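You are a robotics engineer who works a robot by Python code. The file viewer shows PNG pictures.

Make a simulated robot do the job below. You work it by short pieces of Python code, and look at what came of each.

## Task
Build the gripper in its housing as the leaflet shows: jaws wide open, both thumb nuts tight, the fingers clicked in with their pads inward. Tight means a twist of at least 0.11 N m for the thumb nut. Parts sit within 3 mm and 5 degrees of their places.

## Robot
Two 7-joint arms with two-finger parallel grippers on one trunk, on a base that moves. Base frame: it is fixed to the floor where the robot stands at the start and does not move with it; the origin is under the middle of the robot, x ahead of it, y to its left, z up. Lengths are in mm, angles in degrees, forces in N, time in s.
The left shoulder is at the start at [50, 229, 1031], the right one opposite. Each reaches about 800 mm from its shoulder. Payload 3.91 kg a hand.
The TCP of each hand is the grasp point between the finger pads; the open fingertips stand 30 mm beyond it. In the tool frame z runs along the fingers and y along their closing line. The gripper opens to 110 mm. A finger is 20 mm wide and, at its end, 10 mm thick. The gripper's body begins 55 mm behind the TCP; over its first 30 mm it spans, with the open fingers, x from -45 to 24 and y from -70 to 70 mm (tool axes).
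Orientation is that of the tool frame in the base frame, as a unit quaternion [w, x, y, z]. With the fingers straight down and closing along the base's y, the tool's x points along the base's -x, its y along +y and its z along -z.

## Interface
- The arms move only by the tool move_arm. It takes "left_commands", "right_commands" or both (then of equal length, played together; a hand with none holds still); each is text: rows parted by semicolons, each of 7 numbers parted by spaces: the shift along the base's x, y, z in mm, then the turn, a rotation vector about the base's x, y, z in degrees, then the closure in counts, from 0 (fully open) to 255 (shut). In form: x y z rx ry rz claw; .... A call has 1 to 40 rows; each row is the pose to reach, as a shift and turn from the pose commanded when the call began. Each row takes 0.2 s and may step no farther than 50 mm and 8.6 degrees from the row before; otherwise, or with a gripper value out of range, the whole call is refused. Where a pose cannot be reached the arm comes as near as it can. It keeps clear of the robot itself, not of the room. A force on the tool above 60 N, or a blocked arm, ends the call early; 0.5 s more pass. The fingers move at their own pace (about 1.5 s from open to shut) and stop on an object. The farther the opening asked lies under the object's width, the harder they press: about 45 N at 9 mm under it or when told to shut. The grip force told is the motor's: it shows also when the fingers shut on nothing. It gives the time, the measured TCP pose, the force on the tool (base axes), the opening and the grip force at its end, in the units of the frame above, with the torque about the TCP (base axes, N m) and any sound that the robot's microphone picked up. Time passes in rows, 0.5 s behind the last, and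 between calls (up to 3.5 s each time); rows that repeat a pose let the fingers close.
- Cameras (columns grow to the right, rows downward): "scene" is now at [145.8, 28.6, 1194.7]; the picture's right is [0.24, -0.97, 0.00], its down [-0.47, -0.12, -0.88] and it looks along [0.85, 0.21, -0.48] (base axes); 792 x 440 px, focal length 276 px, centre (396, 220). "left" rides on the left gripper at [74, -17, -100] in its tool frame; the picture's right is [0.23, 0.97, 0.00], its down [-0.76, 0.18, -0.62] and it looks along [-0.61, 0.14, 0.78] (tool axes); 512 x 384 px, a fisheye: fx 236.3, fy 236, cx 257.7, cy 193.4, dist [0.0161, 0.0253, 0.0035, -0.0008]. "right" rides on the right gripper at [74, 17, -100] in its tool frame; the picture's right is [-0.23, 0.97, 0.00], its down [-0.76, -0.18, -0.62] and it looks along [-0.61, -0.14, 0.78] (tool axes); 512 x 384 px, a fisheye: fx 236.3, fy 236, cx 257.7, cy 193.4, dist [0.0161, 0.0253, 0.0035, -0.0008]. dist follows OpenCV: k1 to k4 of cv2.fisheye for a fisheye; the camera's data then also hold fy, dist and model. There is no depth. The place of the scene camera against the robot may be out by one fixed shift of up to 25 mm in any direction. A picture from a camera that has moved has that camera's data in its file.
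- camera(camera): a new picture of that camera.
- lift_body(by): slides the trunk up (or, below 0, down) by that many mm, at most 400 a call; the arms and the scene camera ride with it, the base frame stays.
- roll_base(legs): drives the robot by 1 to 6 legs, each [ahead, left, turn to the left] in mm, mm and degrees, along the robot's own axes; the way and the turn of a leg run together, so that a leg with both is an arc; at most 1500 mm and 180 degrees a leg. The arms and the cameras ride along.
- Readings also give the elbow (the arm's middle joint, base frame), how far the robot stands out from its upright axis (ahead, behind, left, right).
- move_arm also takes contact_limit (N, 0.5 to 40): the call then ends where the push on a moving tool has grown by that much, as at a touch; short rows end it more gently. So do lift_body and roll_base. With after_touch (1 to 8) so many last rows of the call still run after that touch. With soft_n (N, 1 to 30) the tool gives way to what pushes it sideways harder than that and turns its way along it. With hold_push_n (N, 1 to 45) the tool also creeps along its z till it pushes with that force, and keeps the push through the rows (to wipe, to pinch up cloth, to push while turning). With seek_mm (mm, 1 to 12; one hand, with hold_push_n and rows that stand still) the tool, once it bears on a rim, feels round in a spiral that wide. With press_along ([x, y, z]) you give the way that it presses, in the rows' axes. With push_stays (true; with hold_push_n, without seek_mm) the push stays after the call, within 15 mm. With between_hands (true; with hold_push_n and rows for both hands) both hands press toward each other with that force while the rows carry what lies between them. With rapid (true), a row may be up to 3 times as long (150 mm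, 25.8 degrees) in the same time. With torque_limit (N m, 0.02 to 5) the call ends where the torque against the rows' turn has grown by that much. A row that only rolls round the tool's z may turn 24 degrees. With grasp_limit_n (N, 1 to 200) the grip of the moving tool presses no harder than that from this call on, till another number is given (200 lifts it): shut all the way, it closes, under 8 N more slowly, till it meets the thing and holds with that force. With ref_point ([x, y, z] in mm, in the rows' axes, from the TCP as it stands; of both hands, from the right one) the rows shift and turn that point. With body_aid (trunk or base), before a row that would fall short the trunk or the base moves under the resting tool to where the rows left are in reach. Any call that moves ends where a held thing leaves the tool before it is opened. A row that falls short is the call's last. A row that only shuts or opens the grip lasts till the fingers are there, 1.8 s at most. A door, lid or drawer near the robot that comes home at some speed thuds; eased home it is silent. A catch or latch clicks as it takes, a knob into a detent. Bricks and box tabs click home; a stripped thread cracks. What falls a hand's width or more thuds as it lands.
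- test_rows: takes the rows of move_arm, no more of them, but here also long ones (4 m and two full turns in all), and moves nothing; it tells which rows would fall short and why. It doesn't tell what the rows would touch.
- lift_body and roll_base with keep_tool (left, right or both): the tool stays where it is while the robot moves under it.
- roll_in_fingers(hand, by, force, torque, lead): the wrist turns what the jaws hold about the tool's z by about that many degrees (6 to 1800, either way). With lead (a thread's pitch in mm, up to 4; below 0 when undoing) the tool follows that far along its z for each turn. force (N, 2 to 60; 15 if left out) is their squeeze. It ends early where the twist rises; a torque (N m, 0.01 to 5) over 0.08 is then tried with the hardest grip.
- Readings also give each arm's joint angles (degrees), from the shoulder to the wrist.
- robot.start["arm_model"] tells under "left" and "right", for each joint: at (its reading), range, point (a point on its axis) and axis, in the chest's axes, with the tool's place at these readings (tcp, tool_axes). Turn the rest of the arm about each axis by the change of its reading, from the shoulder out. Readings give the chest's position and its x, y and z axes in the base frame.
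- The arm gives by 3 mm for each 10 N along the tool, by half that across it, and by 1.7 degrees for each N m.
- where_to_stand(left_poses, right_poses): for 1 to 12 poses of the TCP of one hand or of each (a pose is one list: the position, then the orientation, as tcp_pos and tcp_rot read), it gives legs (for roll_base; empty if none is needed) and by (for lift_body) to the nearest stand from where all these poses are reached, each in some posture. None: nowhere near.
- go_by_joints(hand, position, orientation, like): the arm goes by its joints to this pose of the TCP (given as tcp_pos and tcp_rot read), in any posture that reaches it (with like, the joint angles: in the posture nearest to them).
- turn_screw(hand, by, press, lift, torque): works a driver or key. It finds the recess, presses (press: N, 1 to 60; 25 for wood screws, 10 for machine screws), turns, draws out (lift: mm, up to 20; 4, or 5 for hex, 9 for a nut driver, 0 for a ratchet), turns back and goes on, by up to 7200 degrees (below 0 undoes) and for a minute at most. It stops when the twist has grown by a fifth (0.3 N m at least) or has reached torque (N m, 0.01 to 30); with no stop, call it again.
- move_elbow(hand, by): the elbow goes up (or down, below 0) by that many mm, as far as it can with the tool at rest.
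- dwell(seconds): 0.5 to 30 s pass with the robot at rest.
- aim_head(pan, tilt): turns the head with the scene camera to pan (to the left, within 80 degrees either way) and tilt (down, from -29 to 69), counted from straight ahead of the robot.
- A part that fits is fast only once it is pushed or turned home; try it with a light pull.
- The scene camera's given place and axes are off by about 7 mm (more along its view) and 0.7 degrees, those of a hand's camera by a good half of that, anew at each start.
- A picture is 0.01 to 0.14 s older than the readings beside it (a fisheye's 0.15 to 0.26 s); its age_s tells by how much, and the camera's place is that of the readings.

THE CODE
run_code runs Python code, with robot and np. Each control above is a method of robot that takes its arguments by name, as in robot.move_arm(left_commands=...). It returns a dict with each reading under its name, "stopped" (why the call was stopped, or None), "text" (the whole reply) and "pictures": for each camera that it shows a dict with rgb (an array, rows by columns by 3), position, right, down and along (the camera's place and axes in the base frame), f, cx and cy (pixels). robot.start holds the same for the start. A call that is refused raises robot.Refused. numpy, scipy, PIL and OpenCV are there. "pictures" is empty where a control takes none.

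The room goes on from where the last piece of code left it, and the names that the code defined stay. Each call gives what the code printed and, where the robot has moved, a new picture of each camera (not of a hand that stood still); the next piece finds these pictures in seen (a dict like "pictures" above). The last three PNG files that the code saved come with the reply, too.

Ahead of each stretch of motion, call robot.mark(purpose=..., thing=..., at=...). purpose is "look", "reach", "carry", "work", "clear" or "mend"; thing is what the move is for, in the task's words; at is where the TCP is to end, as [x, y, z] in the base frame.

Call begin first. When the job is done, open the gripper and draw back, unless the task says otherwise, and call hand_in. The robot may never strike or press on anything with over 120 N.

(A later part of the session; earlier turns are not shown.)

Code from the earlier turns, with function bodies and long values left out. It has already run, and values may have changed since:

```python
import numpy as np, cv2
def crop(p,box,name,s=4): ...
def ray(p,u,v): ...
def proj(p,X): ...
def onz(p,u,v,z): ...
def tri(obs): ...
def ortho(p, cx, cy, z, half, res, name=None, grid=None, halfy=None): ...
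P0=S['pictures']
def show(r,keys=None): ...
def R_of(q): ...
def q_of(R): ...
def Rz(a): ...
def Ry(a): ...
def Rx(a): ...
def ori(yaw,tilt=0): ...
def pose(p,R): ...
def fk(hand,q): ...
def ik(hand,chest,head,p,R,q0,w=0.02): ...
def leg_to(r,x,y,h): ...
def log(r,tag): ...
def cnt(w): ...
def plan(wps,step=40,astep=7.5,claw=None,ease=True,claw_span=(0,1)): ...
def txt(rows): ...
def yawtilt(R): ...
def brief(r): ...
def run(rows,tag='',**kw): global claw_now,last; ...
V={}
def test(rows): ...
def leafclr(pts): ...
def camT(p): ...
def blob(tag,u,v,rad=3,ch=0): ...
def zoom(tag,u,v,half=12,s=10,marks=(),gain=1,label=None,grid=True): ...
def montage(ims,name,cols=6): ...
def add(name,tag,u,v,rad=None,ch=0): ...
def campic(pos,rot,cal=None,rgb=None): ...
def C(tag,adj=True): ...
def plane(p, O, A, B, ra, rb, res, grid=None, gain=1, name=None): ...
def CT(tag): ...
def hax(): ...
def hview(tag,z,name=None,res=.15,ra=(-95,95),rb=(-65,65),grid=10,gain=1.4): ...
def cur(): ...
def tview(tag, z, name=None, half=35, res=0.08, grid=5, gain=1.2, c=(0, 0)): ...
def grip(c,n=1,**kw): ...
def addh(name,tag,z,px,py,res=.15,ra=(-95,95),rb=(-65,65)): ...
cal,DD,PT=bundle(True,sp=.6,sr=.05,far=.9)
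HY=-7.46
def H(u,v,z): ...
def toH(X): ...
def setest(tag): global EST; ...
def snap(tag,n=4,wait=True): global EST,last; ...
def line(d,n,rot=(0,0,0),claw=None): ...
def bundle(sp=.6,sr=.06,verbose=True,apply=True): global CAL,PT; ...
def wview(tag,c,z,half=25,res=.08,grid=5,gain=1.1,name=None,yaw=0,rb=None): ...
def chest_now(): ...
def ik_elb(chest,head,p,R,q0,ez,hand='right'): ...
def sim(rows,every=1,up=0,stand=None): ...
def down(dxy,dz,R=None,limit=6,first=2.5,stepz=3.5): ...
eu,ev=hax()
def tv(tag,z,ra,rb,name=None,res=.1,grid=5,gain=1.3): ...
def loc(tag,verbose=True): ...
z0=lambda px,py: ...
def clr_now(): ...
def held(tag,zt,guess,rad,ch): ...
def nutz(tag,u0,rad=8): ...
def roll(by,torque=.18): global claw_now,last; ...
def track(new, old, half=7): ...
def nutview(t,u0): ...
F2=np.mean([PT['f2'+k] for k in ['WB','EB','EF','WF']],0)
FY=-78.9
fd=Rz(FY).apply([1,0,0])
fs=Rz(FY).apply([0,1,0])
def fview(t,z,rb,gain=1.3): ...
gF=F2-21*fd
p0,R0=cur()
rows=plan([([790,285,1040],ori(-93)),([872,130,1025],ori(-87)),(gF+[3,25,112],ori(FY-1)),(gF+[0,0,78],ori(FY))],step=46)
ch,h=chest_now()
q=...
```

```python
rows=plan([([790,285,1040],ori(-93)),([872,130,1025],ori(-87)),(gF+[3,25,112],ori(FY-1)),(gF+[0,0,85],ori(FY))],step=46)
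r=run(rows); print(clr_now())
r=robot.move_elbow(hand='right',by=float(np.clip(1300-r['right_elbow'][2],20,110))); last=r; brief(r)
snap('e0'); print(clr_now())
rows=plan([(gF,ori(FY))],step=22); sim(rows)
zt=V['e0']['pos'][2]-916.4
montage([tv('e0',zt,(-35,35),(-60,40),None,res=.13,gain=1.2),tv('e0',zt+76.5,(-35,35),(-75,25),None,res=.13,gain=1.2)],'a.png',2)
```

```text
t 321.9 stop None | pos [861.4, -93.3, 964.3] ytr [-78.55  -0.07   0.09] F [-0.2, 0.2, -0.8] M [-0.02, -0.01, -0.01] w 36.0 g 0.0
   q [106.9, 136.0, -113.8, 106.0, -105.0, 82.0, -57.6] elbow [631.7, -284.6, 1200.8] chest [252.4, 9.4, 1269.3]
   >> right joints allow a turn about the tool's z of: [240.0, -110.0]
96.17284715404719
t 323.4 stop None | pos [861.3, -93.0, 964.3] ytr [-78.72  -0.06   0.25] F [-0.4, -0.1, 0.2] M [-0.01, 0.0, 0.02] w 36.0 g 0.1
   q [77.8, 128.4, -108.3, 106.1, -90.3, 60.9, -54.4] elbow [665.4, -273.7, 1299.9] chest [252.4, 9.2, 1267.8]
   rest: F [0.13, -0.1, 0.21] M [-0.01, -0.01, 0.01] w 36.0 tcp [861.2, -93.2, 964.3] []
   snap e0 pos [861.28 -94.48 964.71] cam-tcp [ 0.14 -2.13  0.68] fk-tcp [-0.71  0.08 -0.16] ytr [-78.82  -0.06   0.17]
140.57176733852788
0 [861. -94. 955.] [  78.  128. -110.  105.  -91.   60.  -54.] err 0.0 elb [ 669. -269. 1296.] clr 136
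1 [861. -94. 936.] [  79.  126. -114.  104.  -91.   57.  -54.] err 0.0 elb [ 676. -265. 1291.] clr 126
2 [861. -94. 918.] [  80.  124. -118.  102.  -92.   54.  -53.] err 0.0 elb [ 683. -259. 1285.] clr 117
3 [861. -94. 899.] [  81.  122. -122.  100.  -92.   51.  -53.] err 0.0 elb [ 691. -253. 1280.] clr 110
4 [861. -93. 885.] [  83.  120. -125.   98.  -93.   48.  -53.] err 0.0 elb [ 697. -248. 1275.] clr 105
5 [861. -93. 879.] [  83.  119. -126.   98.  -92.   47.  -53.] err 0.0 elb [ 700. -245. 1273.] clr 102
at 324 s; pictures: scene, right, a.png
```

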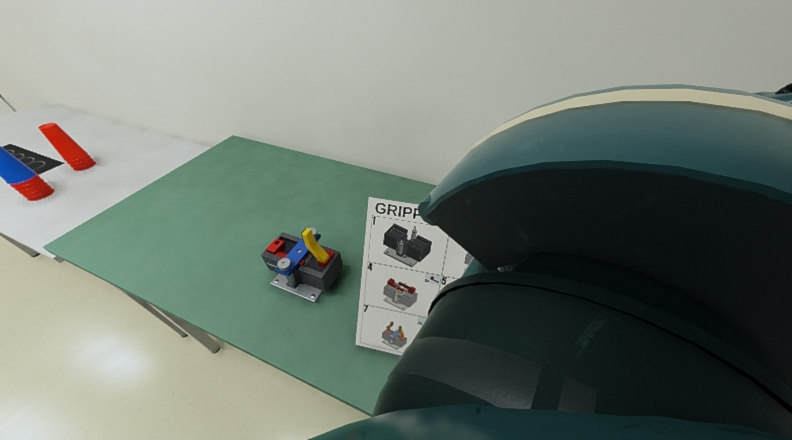

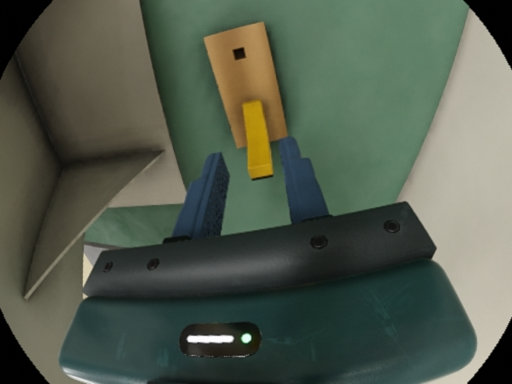

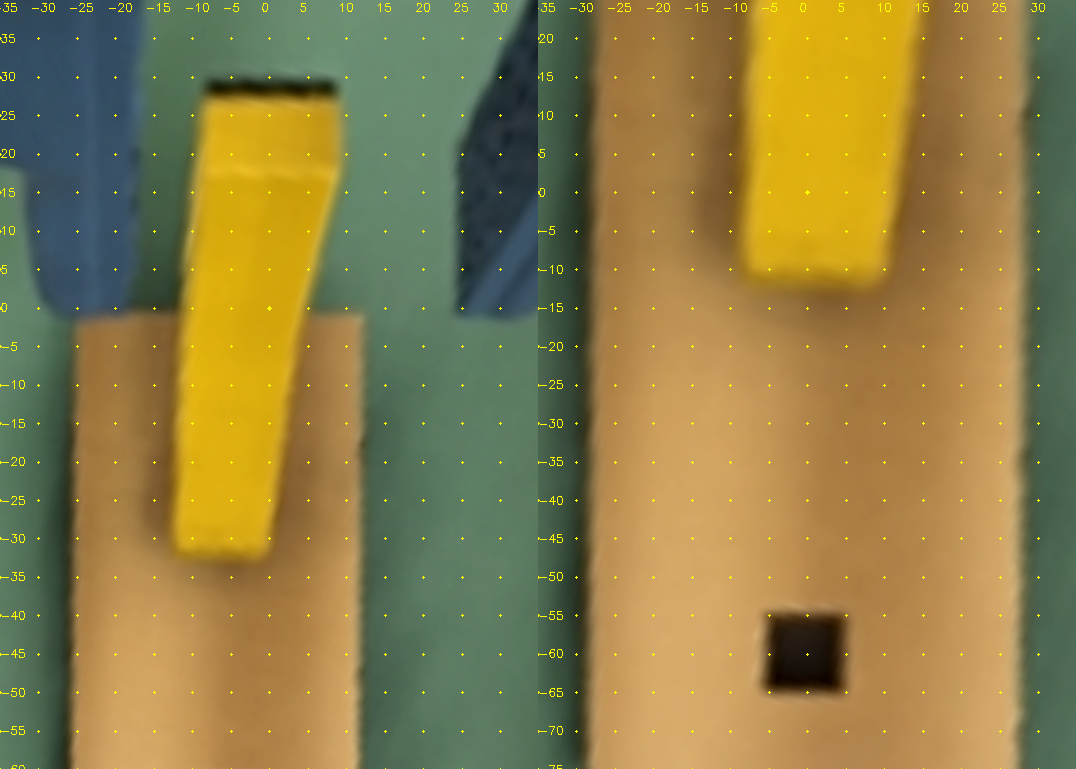

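```python
p0=cur()[0]
r=run(plan([(p0+[-.3,-.8,-85.5],ori(FY))],step=22)); print(clr_now())
e=snap('e1')
r=grip(255); snap('e2')
zt=V['e2']['pos'][2]-916.4; print(zt)
tF=PT['sockB'].copy()
robot.mark(purpose='carry',thing='second finger',at=[float(tF[0]),float(tF[1])-4,947])
r=run(plan([(cur()[0]+[0,0,70],V['e2']['rot'])],step=14)); snap('e3')
montage([tv('e2',zt+76.5,(-25,25),(-70,15),None,res=.1,gain=1.3),tv('e3',zt+76.5,(-25,25),(-70,15),None,res=.1,gain=1.3),tv('e3',V['e3']['pos'][2]-840,(-25,25),(-70,15),None,res=.1,gain=1.3)],'a.png',3)
```

```text
t 325.5 stop None | pos [860.0, -92.1, 879.8] ytr [-78.72  -0.07   0.09] F [0.9, 0.3, 0.8] M [0.01, -0.02, 0.0] w 36.0 g 0.0
   q [80.5, 118.6, -125.6, 98.1, -91.6, 45.8, -52.3] elbow [701.4, -243.8, 1278.0] chest [252.4, 9.4, 1267.9]
   >> right joints allow a turn about the tool's z of: [220.0, -120.0]
104.30009341904658
   rest: F [-0.03, -0.2, -0.14] M [0.03, 0.02, -0.01] w 36.0 tcp [860.4, -92.5, 879.9] []
   snap e1 pos [860.08 -93.51 879.56] cam-tcp [-0.54 -1.68 -0.56] fk-tcp [-0.29 -0.2  -0.71] ytr [-78.74  -0.1    0.13]
t 326.7 stop None | pos [860.5, -92.5, 879.9] ytr [-78.8    0.02   0.16] F [0.0, 0.4, -1.0] M [0.0, 0.02, 0.0] w 16.9 g 45.1
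   q [80.5, 118.6, -125.6, 98.0, -91.5, 45.8, -52.4] elbow [701.4, -243.8, 1278.0] chest [252.4, 9.4, 1267.9]
   >> right_mean force: [0.38, -0.02, -0.32] | right joints allow a turn about the tool's z of: [220.0, -120.0]
   rest: F [-0.13, -0.29, -0.32] M [-0.06, 0.0, -0.04] w 16.9 tcp [860.5, -92.5, 879.9] []
   snap e2 pos [860.1  -93.53 879.58] cam-tcp [-0.66 -1.71 -0.54] fk-tcp [-0.21 -0.36 -0.61] ytr [-78.76  -0.08   0.13]
-36.822745097392385
t 328.9 stop None | pos [859.6, -93.7, 948.1] ytr [-78.72   0.02   0.16] F [-0.1, -0.6, -0.5] M [0.03, 0.01, 0.04] w 16.9 g 45.2
   q [77.5, 126.6, -111.3, 105.0, -90.7, 57.8, -53.8] elbow [671.7, -265.8, 1297.5] chest [252.5, 9.4, 1268.2]
   >> right joints allow a turn about the tool's z of: [220.0, -110.0]
   rest: F [0.01, -0.01, -1.07] M [-0.03, -0.01, -0.01] w 16.9 tcp [859.7, -93.8, 947.9] []
   snap e3 pos [860.53 -94.33 948.12] cam-tcp [ 1.38 -0.89  0.37] fk-tcp [-0.16  1.55 -1.56] ytr [-78.73   0.07   0.09]
at 329 s; pictures: scene, right, a.png
```

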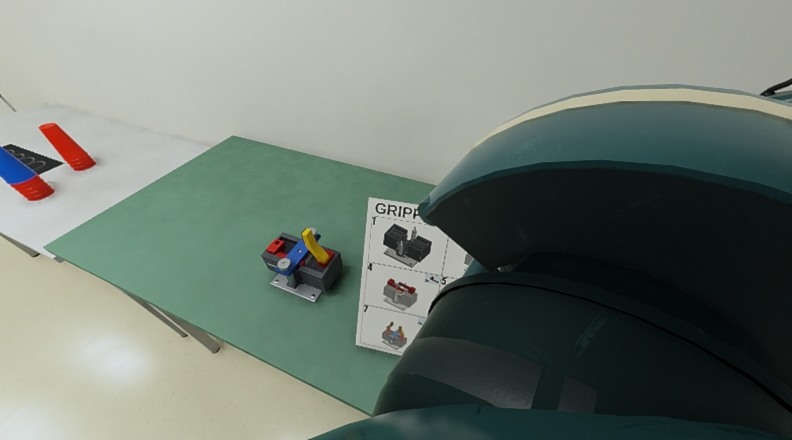

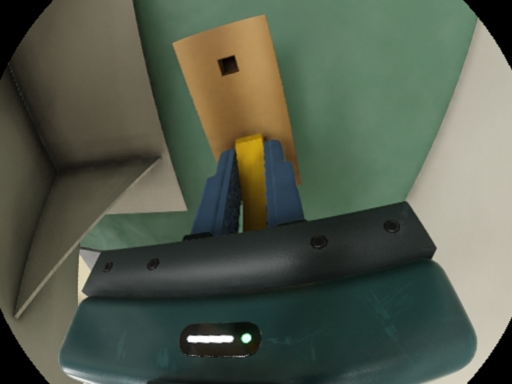

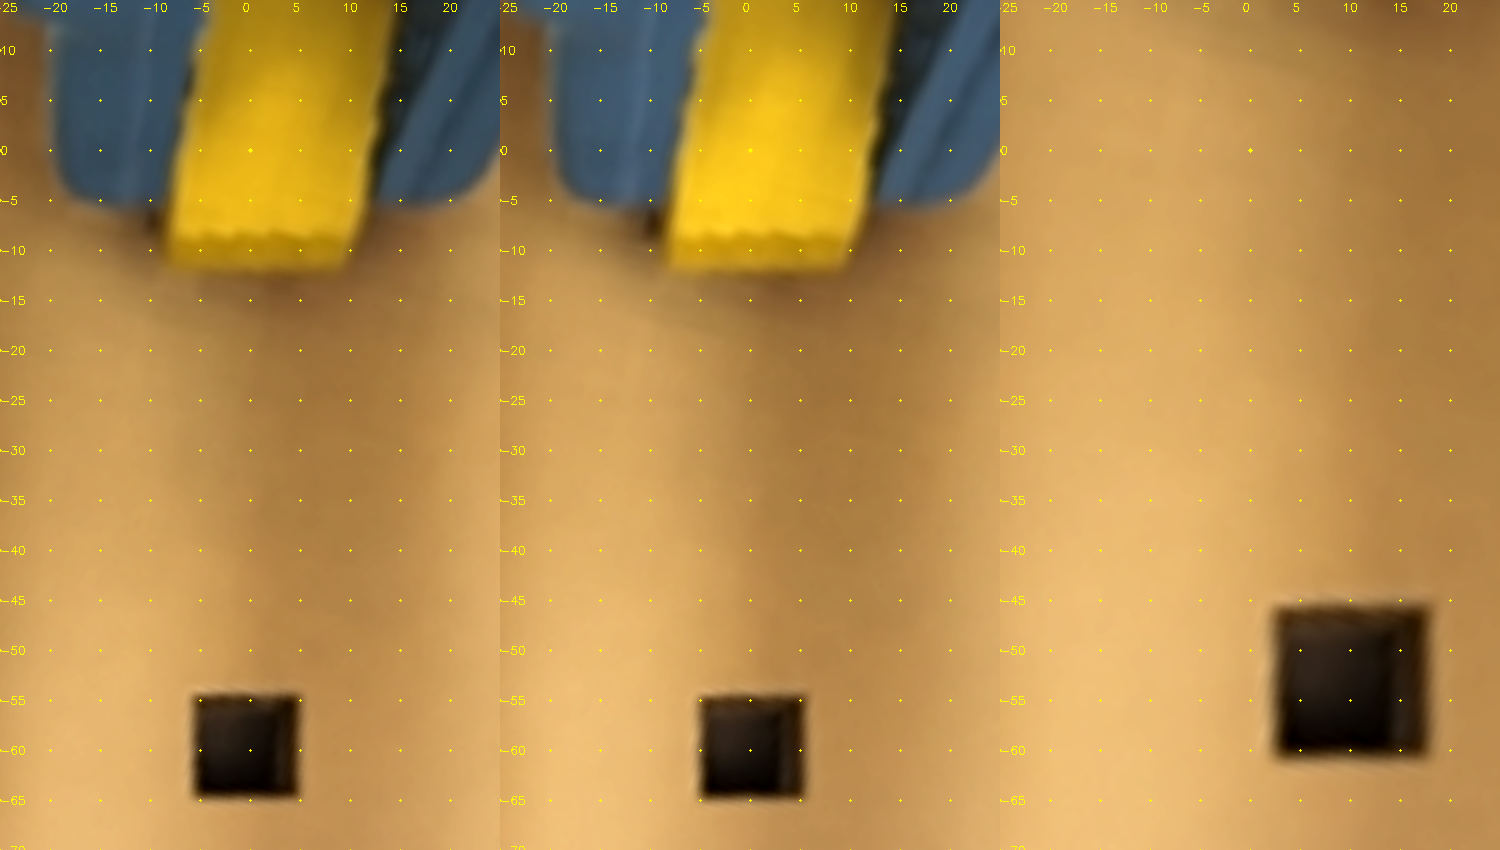

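```python
robot.mark(purpose='mend',thing='finger holder',at=[860.3,-93,879.5])
p0,R0=cur()
r=run(plan([([860.3,-93.3,887],V['e2']['rot'])],step=12))
r=run(line([0,0,-10],4),contact_limit=3)
snap('e4')
montage([tv('e2',39.7,(-35,35),(-90,15),None,res=.12,gain=1.3),tv('e4',39.7,(-35,35),(-90,15),None,res=.12,gain=1.3)],'a.png',2)
```

```text
t 331.1 stop None | pos [860.4, -90.7, 888.1] ytr [-78.72   0.02   0.16] F [1.2, -0.1, -1.0] M [-0.06, 0.02, 0.03] w 16.9 g 44.5
   q [81.4, 119.7, -124.4, 98.9, -92.4, 47.8, -52.2] elbow [698.3, -247.0, 1281.9] chest [253.2, 9.4, 1267.9]
   >> right joints allow a turn about the tool's z of: [220.0, -120.0]
t 332.8 stop stopped in row 4 (right hand): the force on the tool changed by as much as was asked; the commanded pose now lies on the row's line, as far along as the tool got | pos [861.4, -91.4, 881.2] ytr [-78.72   0.02   0.16] F [-0.1, -0.2, 1.0] M [-0.01, 0.0, -0.02] w 16.9 g 44.9
   q [81.8, 118.6, -126.4, 97.7, -92.0, 46.2, -52.4] elbow [701.8, -238.8, 1276.5] chest [253.0, 9.3, 1267.9]
   >> right joints allow a turn about the tool's z of: [220.0, -120.0] | stopped in row 4 (right hand): the force on the tool changed by as much as was asked; the commanded pose now lies on the row's line, as far along as the tool got
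   rest: F [-0.1, -0.52, 0.33] M [0.01, 0.03, 0.01] w 16.9 tcp [861.4, -91.4, 881.2] []
   snap e4 pos [861.1  -91.92 880.54] cam-tcp [-0.5  -0.87 -1.1 ] fk-tcp [ 0.04 -0.22 -3.65] ytr [-78.85  -0.04   0.16]
at 333 s; pictures: scene, right, a.png
```

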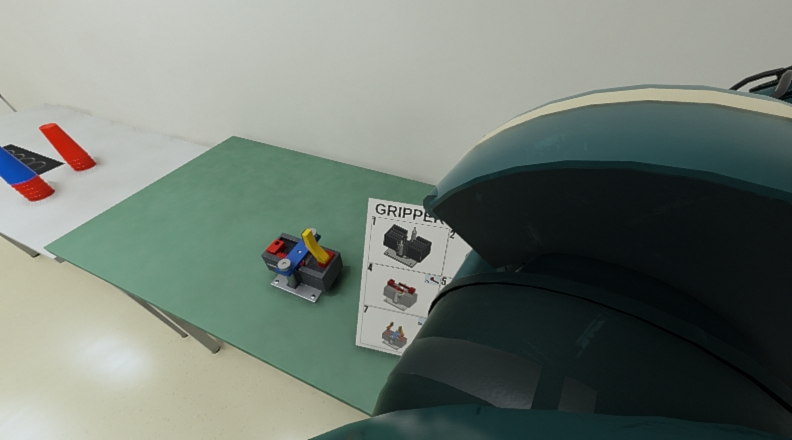

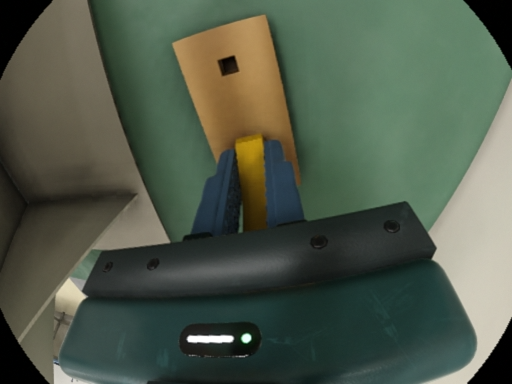

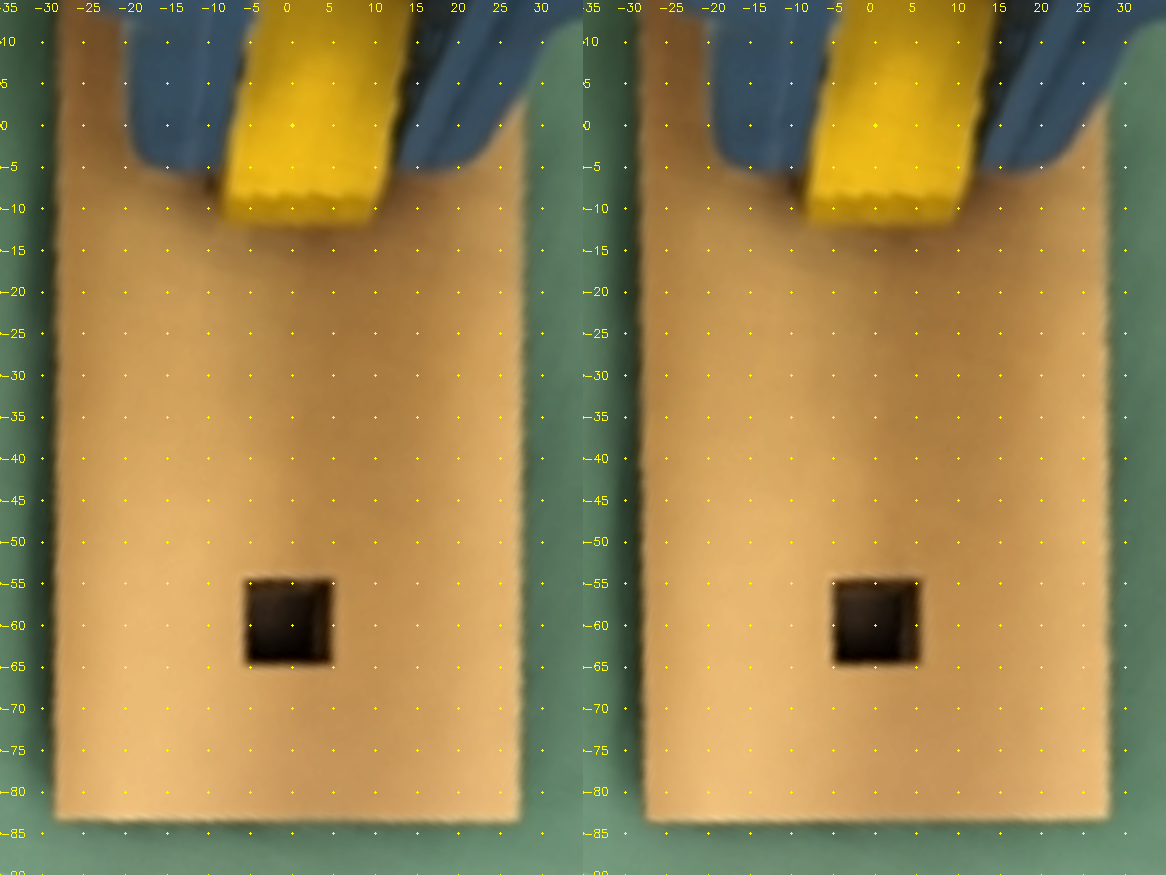

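```python
rv=-2.0*fs; rp=[float(x) for x in (-3.5*fd+[0,0,-47])]
rows=np.vstack([line([0,0,0],3,rot=rv),line([0,0,9],6)]); rows[3:,3:6]=rv
r=run(rows,ref_point=rp); snap('e5')
montage([tv('e4',39.7,(-35,35),(-90,15),None,res=.12,gain=1.3),tv('e5',39.7,(-35,35),(-90,15),None,res=.12,gain=1.3)],'a.png',2)
```

```text
t 335.3 stop None | pos [861.3, -91.7, 888.9] ytr [-78.81   2.04   0.04] F [-0.3, 0.4, 0.2] M [0.02, 0.03, 0.02] w 16.9 g 45.4
   q [79.8, 118.5, -123.7, 99.4, -94.2, 48.5, -49.3] elbow [703.1, -238.1, 1285.0] chest [253.0, 9.3, 1267.9]
   >> right joints allow a turn about the tool's z of: [220.0, -120.0]
   rest: F [0.01, -0.19, -0.01] M [0.02, 0.02, 0.01] w 16.9 tcp [861.3, -91.8, 889.1] []
   snap e5 pos [860.79 -91.24 888.91] cam-tcp [-0.85  0.93 -0.31] fk-tcp [-0.74  2.07 -2.57] ytr [-78.79   1.97   0.03]
at 336 s; pictures: scene, right, a.png
```

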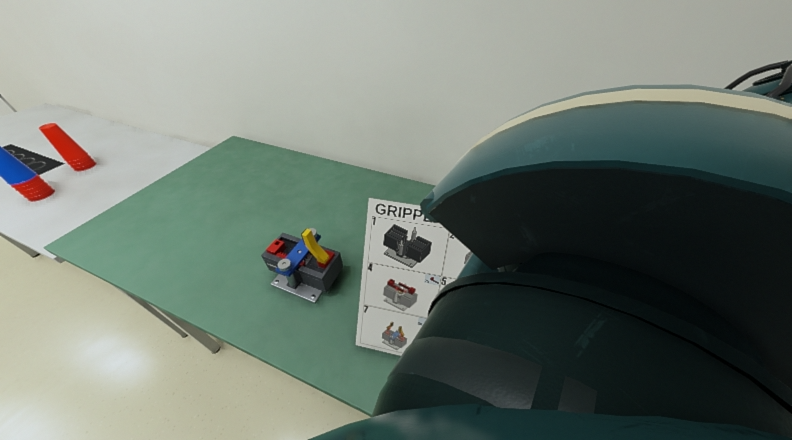

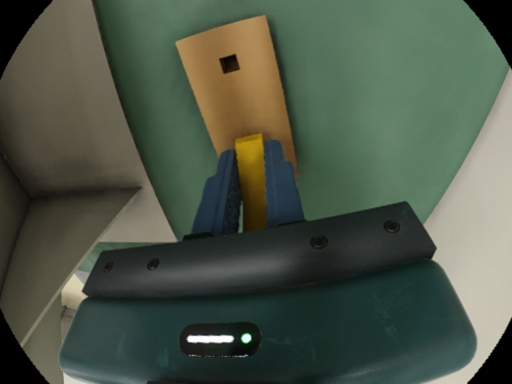

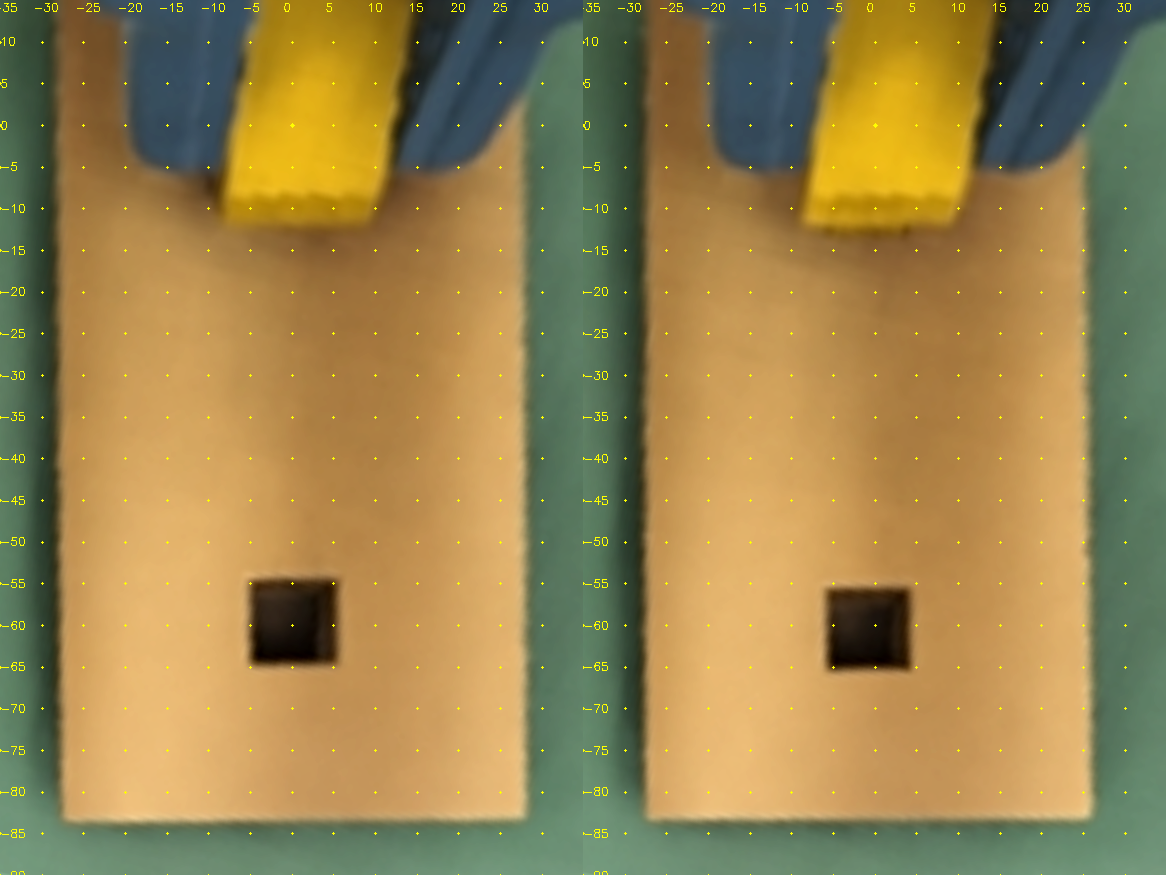

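```python
robot.mark(purpose='carry',thing='second finger',at=[float(tF[0]),float(tF[1])-4,947])
rows=np.array([[0,0,z,0,0,0,255] for z in (1.5,3,5,7,9,12,16,22,30)],float)
r=run(rows); snap('e6')
montage([tv('e6',39.7,(-35,35),(-90,15),None,res=.12,gain=1.3),wview('e6',F2,840,35,.12,5,1.3,None,FY,(-108,-3))],'a.png',2)
```

```text
t 338.0 stop None | pos [858.2, -90.3, 918.2] ytr [-78.81   2.04   0.04] F [0.1, -0.8, 0.0] M [0.01, 0.05, -0.03] w 16.9 g 45.5
   q [77.3, 122.0, -116.8, 102.8, -93.4, 53.2, -50.0] elbow [692.8, -253.0, 1294.4] chest [253.0, 9.3, 1267.9]
   >> right joints allow a turn about the tool's z of: [220.0, -120.0]
   rest: F [0.04, -0.09, -0.04] M [0.0, 0.02, -0.02] w 16.9 tcp [858.2, -90.3, 918.0] []
   snap e6 pos [859.11 -90.6  918.  ] cam-tcp [ 1.51 -0.51 -0.  ] fk-tcp [ 1.97  0.79 -1.6 ] ytr [-78.83   2.03  -0.02]
at 339 s; pictures: scene, right, a.png
```

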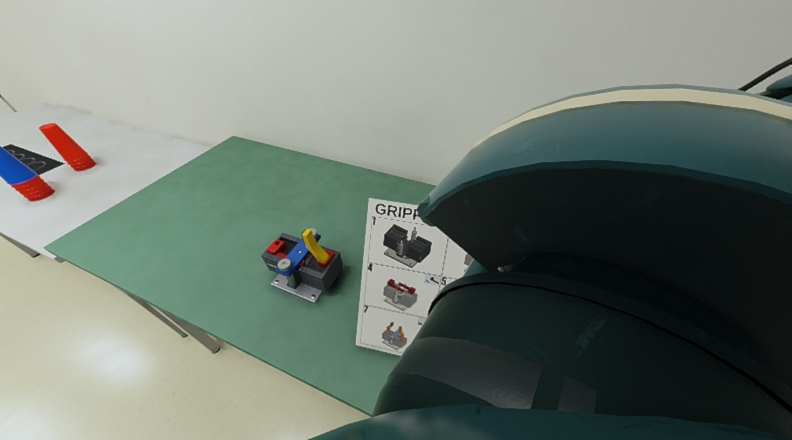

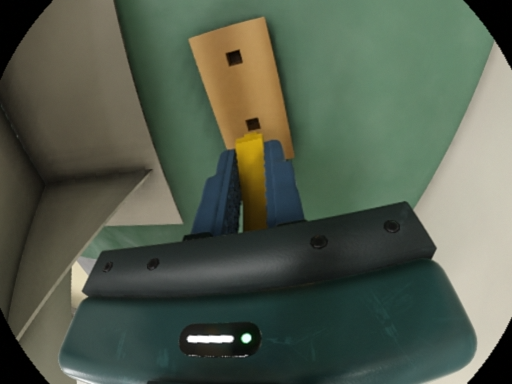

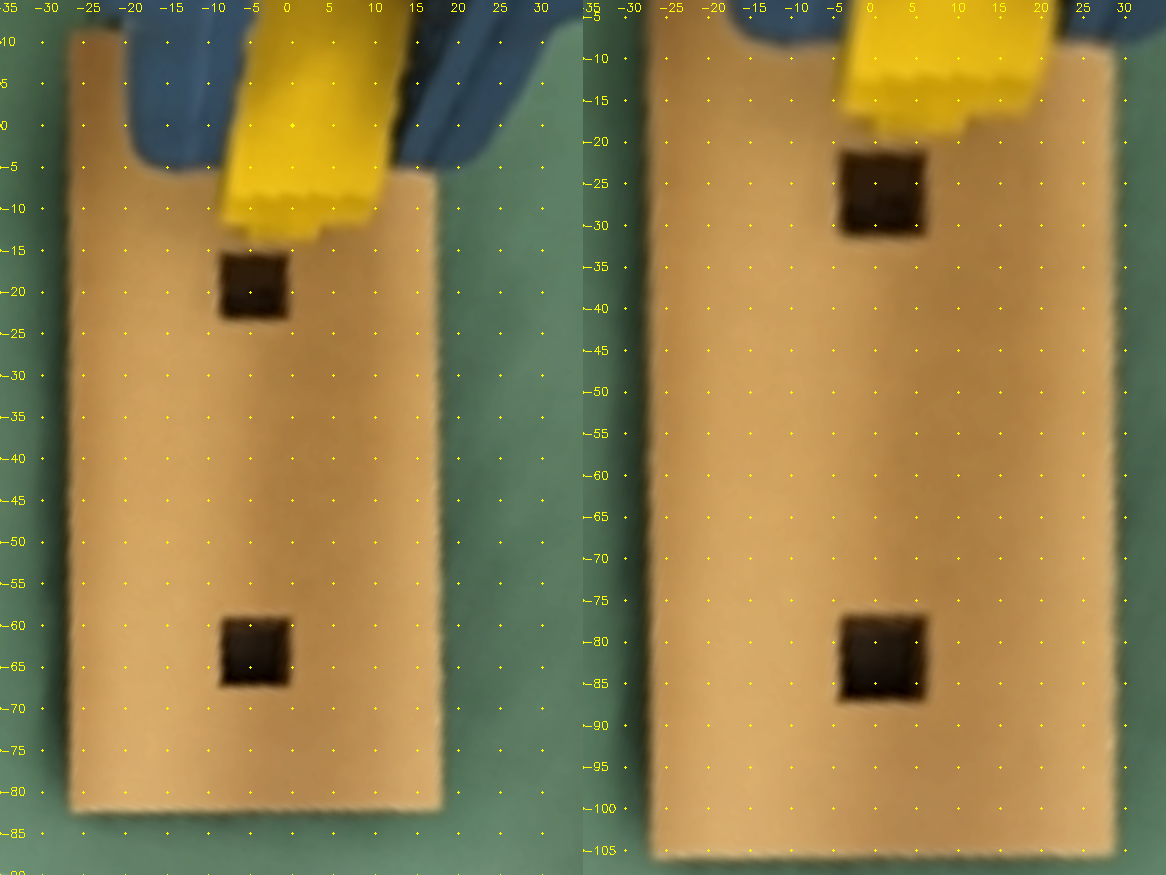

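```python
ten=np.array([3.7,-.4,39.7]); RpB=ori(HY-90,.9); sB_=PT['sockB'].copy()
fin=sB_-RpB.apply(ten); app=fin+[0,0,24]; p0=cur()[0]; print(toH(fin))
rows=plan([(p0+[4,40,55],ori(-80,1.5)),([875,150,1010],ori(-86,1)),([815,370,1012],ori(-93,.9)),(app+[22,0,32],RpB),(app,RpB)],step=46)
test(rows); q=sim(rows,2)
ch,h=chest_now(); q,e,pts=ik('right',ch,h,fin,RpB,q); c_=leafclr(pts[[1,3,5]]); print(q.round(),pts[3].round(),c_)
if c_>85:
    r=run(rows); snap('e7'); print(clr_now()); hview('e7',898,'a.png',rb=(-75,75))
```

```text
[ -0.17  57.84 948.49]
every row is in reach
0 [860. -79. 940.] [  76.  123. -112.  105.  -93.   57.  -49.] err 0.0 elb [ 688. -255. 1297.] clr 131
2 [867.  -8. 988.] [  77.  118. -100.  108.  -92.   69.  -38.] err 0.0 elb [ 710. -234. 1293.] clr 164
4 [ 873.   80. 1005.] [ 79. 105. -95. 104. -92.  75. -26.] err 0.0 elb [ 753. -179. 1278.] clr 180
6 [ 874.  170. 1010.] [ 81.  90. -93.  96. -92.  79. -17.] err 0.0 elb [ 784. -107. 1264.] clr 180
8 [ 860.  259. 1011.] [ 82.  75. -92.  86. -92.  81. -10.] err 0.0 elb [ 796.  -27. 1253.] clr 172
10 [ 831.  343. 1012.] [ 83.  60. -92.  75. -91.  83.  -3.] err 0.0 elb [ 787.   52. 1246.] clr 166
12 [ 768.  405. 1010.] [ 83.  49. -92.  72. -92.  83.   9.] err 0.0 elb [ 766.  110. 1242.] clr 155
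14 [701. 421. 987.] [ 81.  44. -93.  77. -94.  81.  21.] err 0.0 elb [ 753.  133. 1230.] clr 135
15 [694. 421. 972.] [ 80.  43. -93.  77. -95.  79.  22.] err 0.0 elb [ 751.  135. 1224.] clr 126
[ 77.  42. -94.  75. -96.  77.  22.] [ 747.  138. 1214.] 112.339855401316
t 342.3 stop None | pos [696.2, 421.5, 971.0] ytr [-97.71   0.87   0.3 ] F [0.4, -0.2, 0.9] M [0.0, 0.0, 0.01] w 16.9 g 45.2
   q [78.9, 43.1, -92.0, 76.6, -95.6, 79.6, 22.1] elbow [752.0, 131.9, 1219.4] chest [253.1, 9.3, 1267.4]
   >> right joints allow a turn about the tool's z of: [150.0, -190.0]
   rest: F [0.2, -0.33, -0.12] M [0.02, 0.01, 0.0] w 16.9 tcp [696.4, 421.6, 971.3] []
   snap e7 pos [696.44 420.51 971.95] cam-tcp [ 0.07 -1.82  1.08] fk-tcp [-0.14 -0.23 -0.88] ytr [-97.66   0.8    0.21]
123.12154067667252
at 343 s; pictures: scene, right, a.png
```

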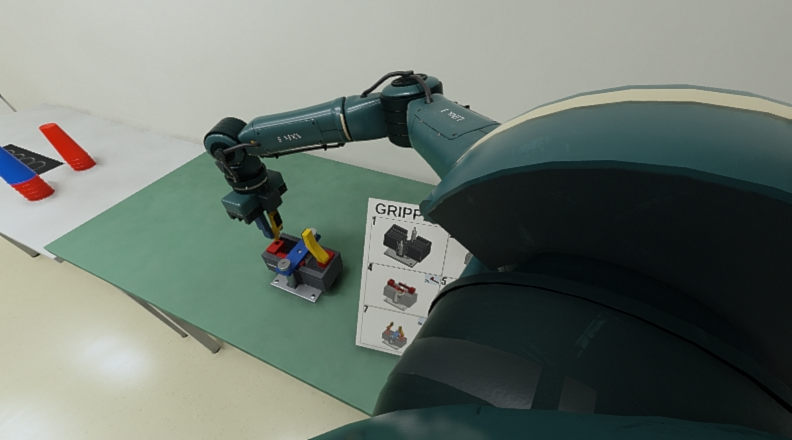

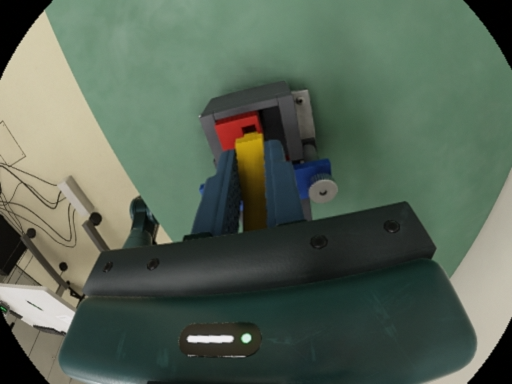

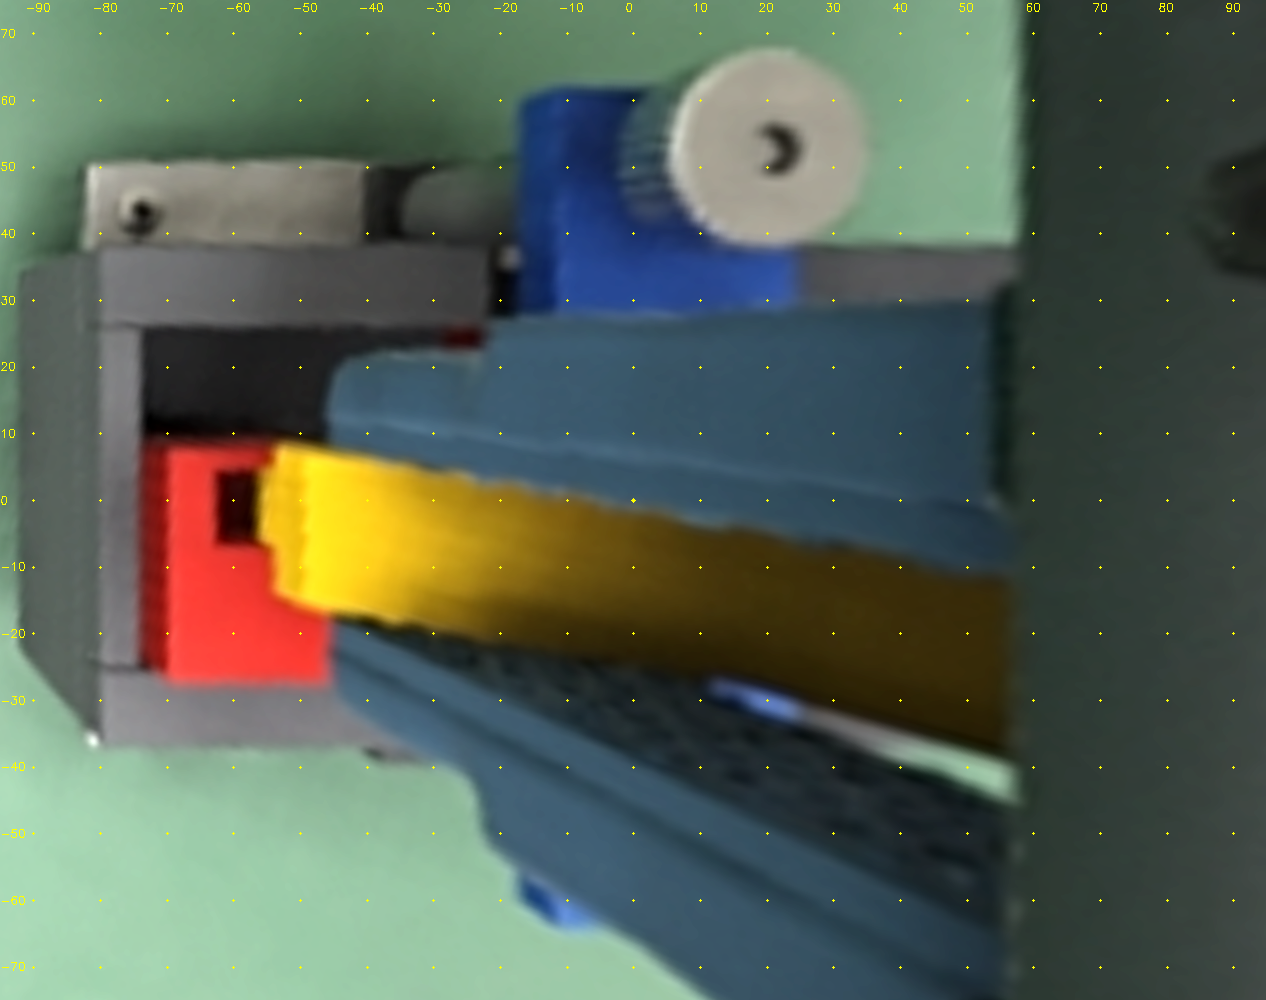

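```python
r=down(-1.6*eu+.9*ev,27,RpB,5,first=3,stepz=3.5)
snap('e8'); hview('e8',898,'a.png',rb=(-75,75));
```

```text
t 345.0 stop None | pos [694.7, 423.2, 948.3] ytr [-97.05   1.24  -0.33] F [0.2, -0.8, 4.0] M [-0.17, 0.03, 0.02] w 16.9 g 44.6
   q [76.4, 41.6, -92.4, 73.8, -96.0, 77.3, 20.5] elbow [744.6, 141.5, 1210.1] chest [252.8, 9.2, 1267.5]
   >> right joints allow a turn about the tool's z of: [150.0, -190.0] | heard: snap
   rest: F [0.08, -0.03, 3.42] M [-0.14, 0.07, 0.02] w 16.9 tcp [694.6, 423.2, 948.3] []
   snap e8 pos [694.75 421.89 947.8 ] cam-tcp [ 0.25 -2.19 -0.84] fk-tcp [-0.47 -0.47 -2.79] ytr [-97.14   1.21  -0.24]
at 346 s; pictures: scene, right, a.png
```

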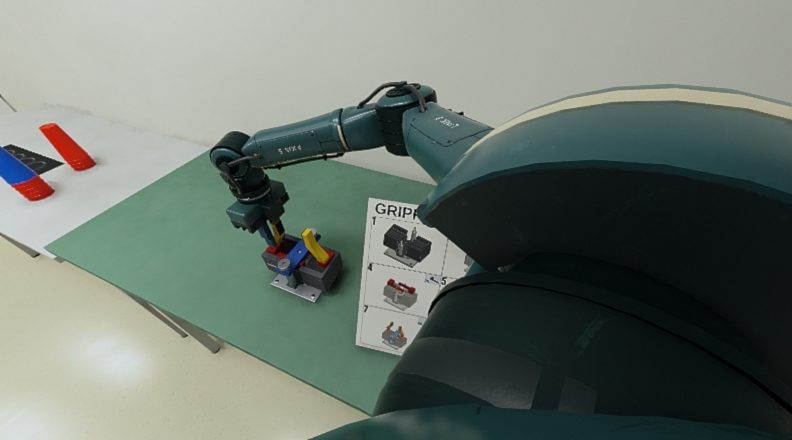

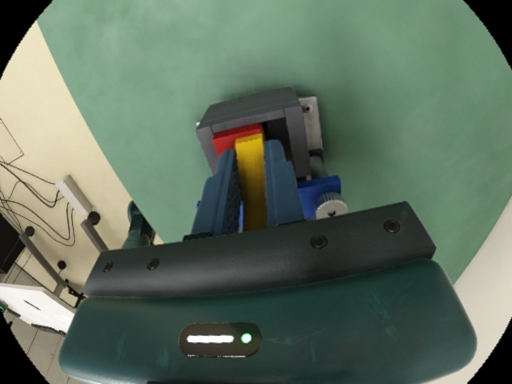

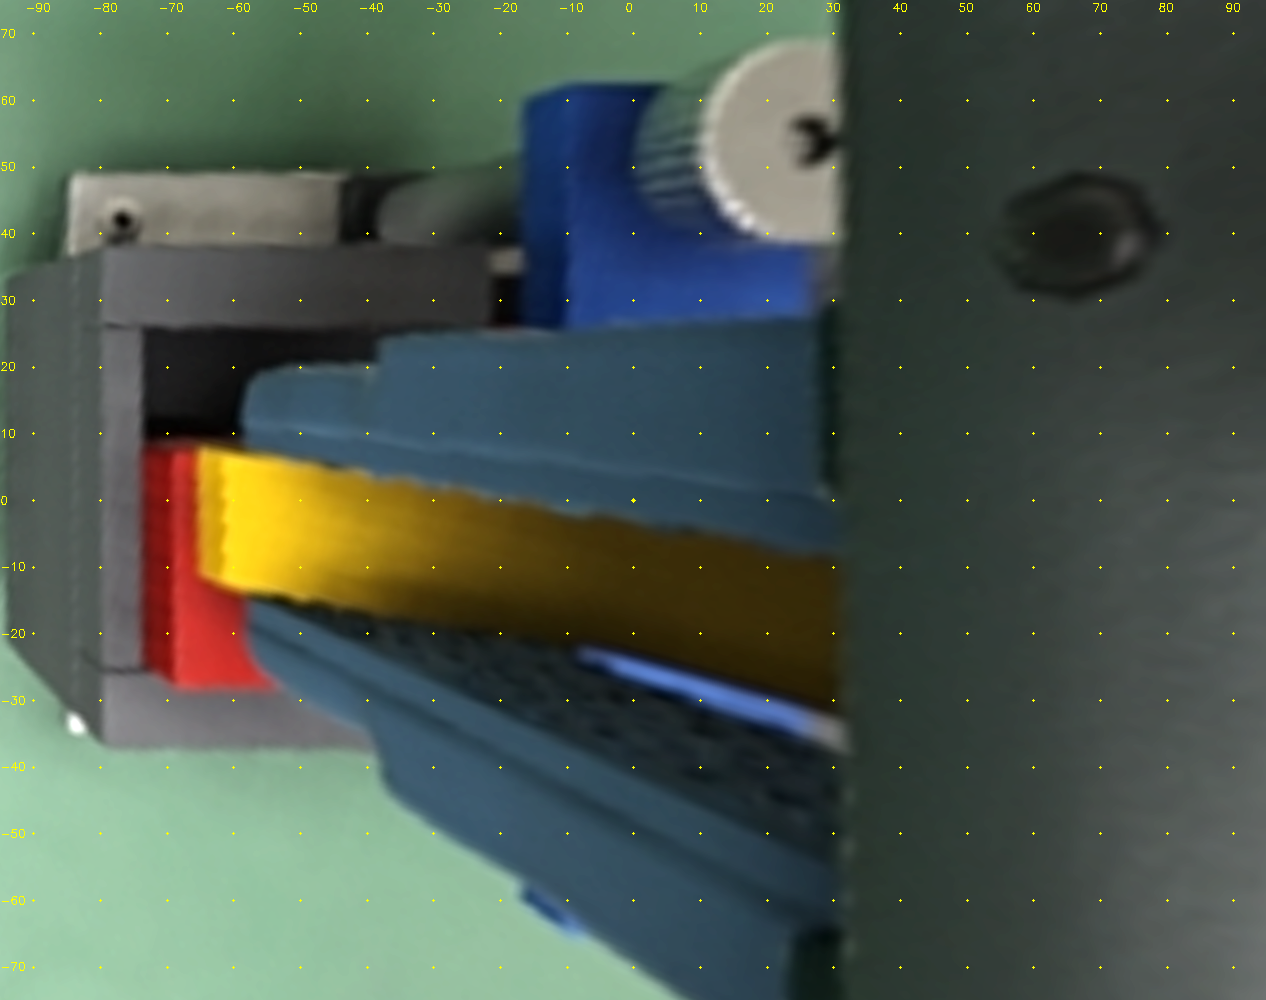

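```python
robot.mark(purpose='work',thing='second finger',at=[float(x) for x in fin])
r=run(np.array([[0,0,z,0,0,0,255] for z in (-1.5,-3,-3)],float))
rows=np.array([[0,0,z,0,0,0,255] for z in (2,4,6,7.3,8.3,8.3,8.3)],float); rows[:,:3]+=.3*ev
r=run(rows); snap('e9'); hview('e9',898,'a.png',rb=(-75,75));
```

```text
t 346.2 stop None | pos [694.6, 423.2, 948.2] ytr [-97.05   1.24  -0.33] F [0.8, -1.1, 9.3] M [-0.27, 0.05, 0.03] w 16.9 g 45.2
   q [76.4, 41.4, -92.4, 73.5, -95.9, 77.3, 20.3] elbow [742.7, 139.1, 1208.9] chest [251.3, 9.6, 1269.5]
   >> right joints allow a turn about the tool's z of: [150.0, -190.0]
t 347.7 stop None | pos [694.5, 422.9, 948.9] ytr [-97.05   1.07  -0.18] F [0.3, -1.6, -4.5] M [0.06, -0.06, 0.05] w 16.9 g 45.4
   q [76.6, 41.8, -92.4, 74.4, -96.2, 77.3, 20.8] elbow [744.8, 138.8, 1213.3] chest [253.8, 9.7, 1270.5]
   >> right_mean force: [-0.48, -1.48, -4.46] | right joints allow a turn about the tool's z of: [150.0, -190.0]
   rest: F [-0.2, -1.44, -5.0] M [0.08, -0.11, 0.01] w 16.9 tcp [694.5, 423.0, 948.9] []
   snap e9 pos [694.46 421.29 949.33] cam-tcp [-0.07 -2.85  0.72] fk-tcp [1.07 0.07 1.99] ytr [-96.95   0.97  -0.19]
at 348 s; pictures: scene, a.png
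```

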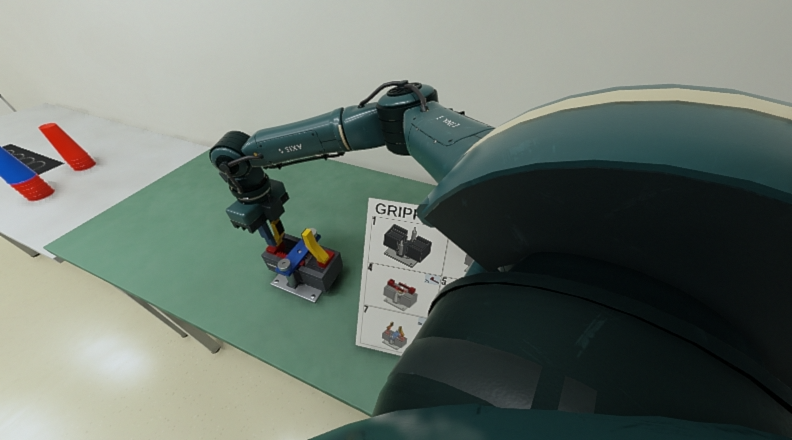

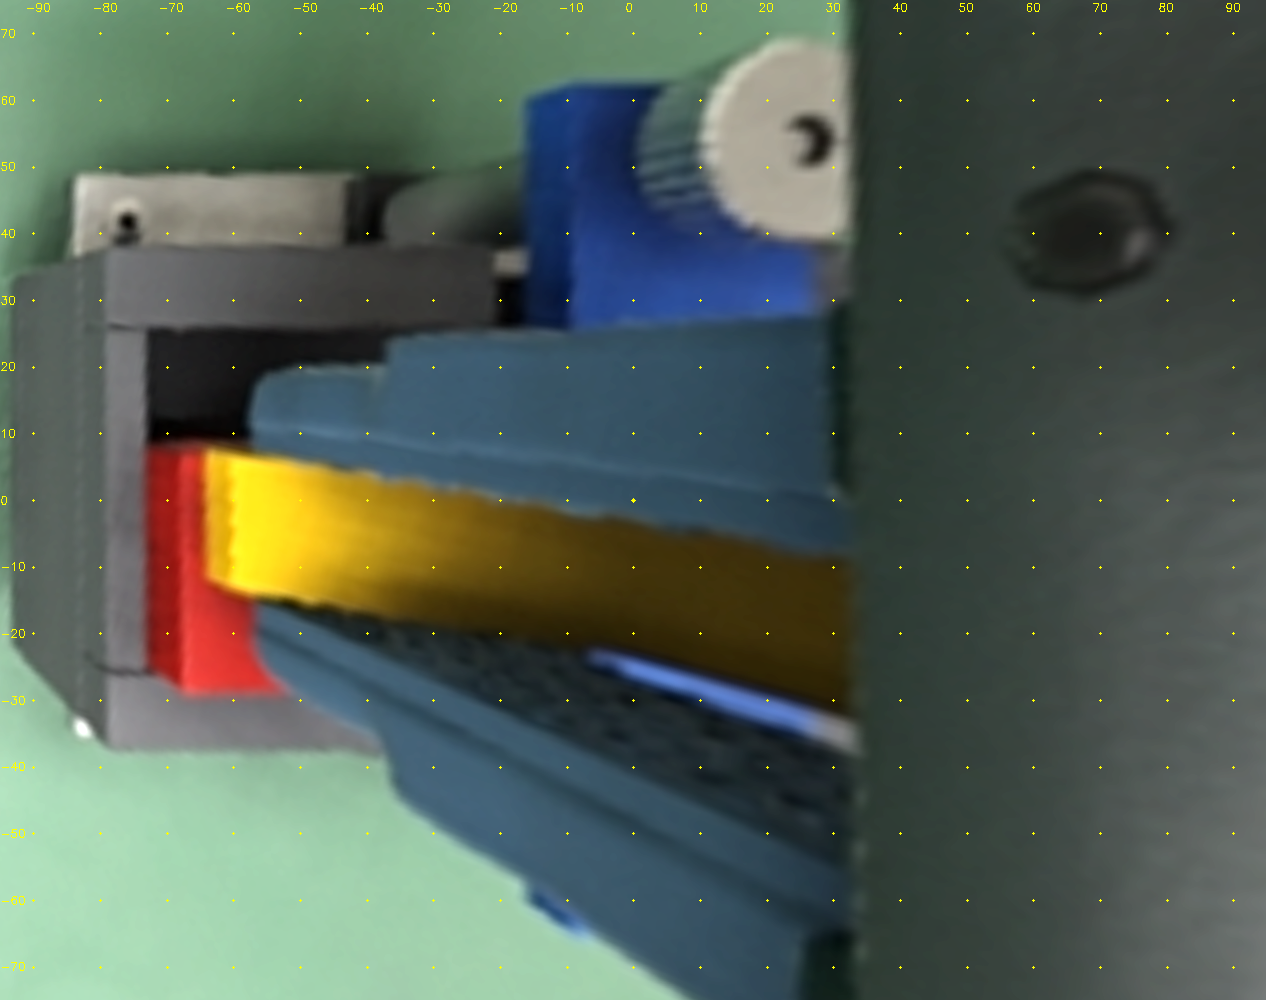

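```python
robot.mark(purpose='clear',thing='second finger',at=[660,400,1130])
r=run(np.array([[0,-.2,-2.8,0,0,0,255],[0,-.2,-2.8,0,0,0,255],[0,-.2,-2.8,0,0,0,cnt(38)]],float))
p0=cur()[0]
r=run(plan([(p0+[0,0,90],ori(-97.4)),([660,400,1130],ori(-97.4))],step=40,claw=0,claw_span=(.45,1))); 
last=robot.dwell(seconds=.5); snap('z0')
montage([hview('z0',898,None,res=.2,rb=(-75,75),gain=1.15),hview('z0',984.6,None,res=.2,rb=(-75,75),gain=1.15)],'a.png',2)
p=robot.camera(camera='scene')['pictures']['scene']; crop(p,(245,200,365,315),'b.png',8)
crop(P0['scene'],(440,238,600,305),'c.png',8)
```

```text
t 349.1 stop None | pos [694.1, 423.9, 948.0] ytr [-97.13   0.91  -0.35] F [0.2, -0.2, -0.2] M [-0.02, 0.0, -0.01] w 37.9 g 0.0
   q [76.4, 41.7, -92.3, 74.1, -96.2, 77.1, 20.6] elbow [747.8, 140.3, 1210.1] chest [253.5, 9.6, 1270.6]
   >> right_mean force: [-0.4, -0.49, -0.7] | right joints allow a turn about the tool's z of: [150.0, -190.0]
t 351.0 stop None | pos [660.5, 398.0, 1131.5] ytr [-97.54   0.08   0.09] F [-0.3, 1.0, 0.3] M [0.03, 0.02, 0.03] w 110.2 g 0.1
   q [95.4, 47.3, -88.0, 90.6, -86.3, 96.1, 31.3] elbow [760.7, 118.2, 1289.3] chest [251.4, 9.2, 1266.2]
   >> right joints allow a turn about the tool's z of: [140.0, -200.0]
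   rest: F [-0.2, 0.26, -0.44] M [0.0, 0.02, 0.04] w 110.2 tcp [660.6, 398.3, 1131.1] []
   snap z0 pos [ 661.09  397.5  1130.5 ] cam-tcp [ 0.82 -1.33 -1.  ] fk-tcp [-1.57 -0.04 -0.76] ytr [-97.61   0.14  -0.06]
at 352 s; pictures: scene, right, a.png, b.png, c.png
```

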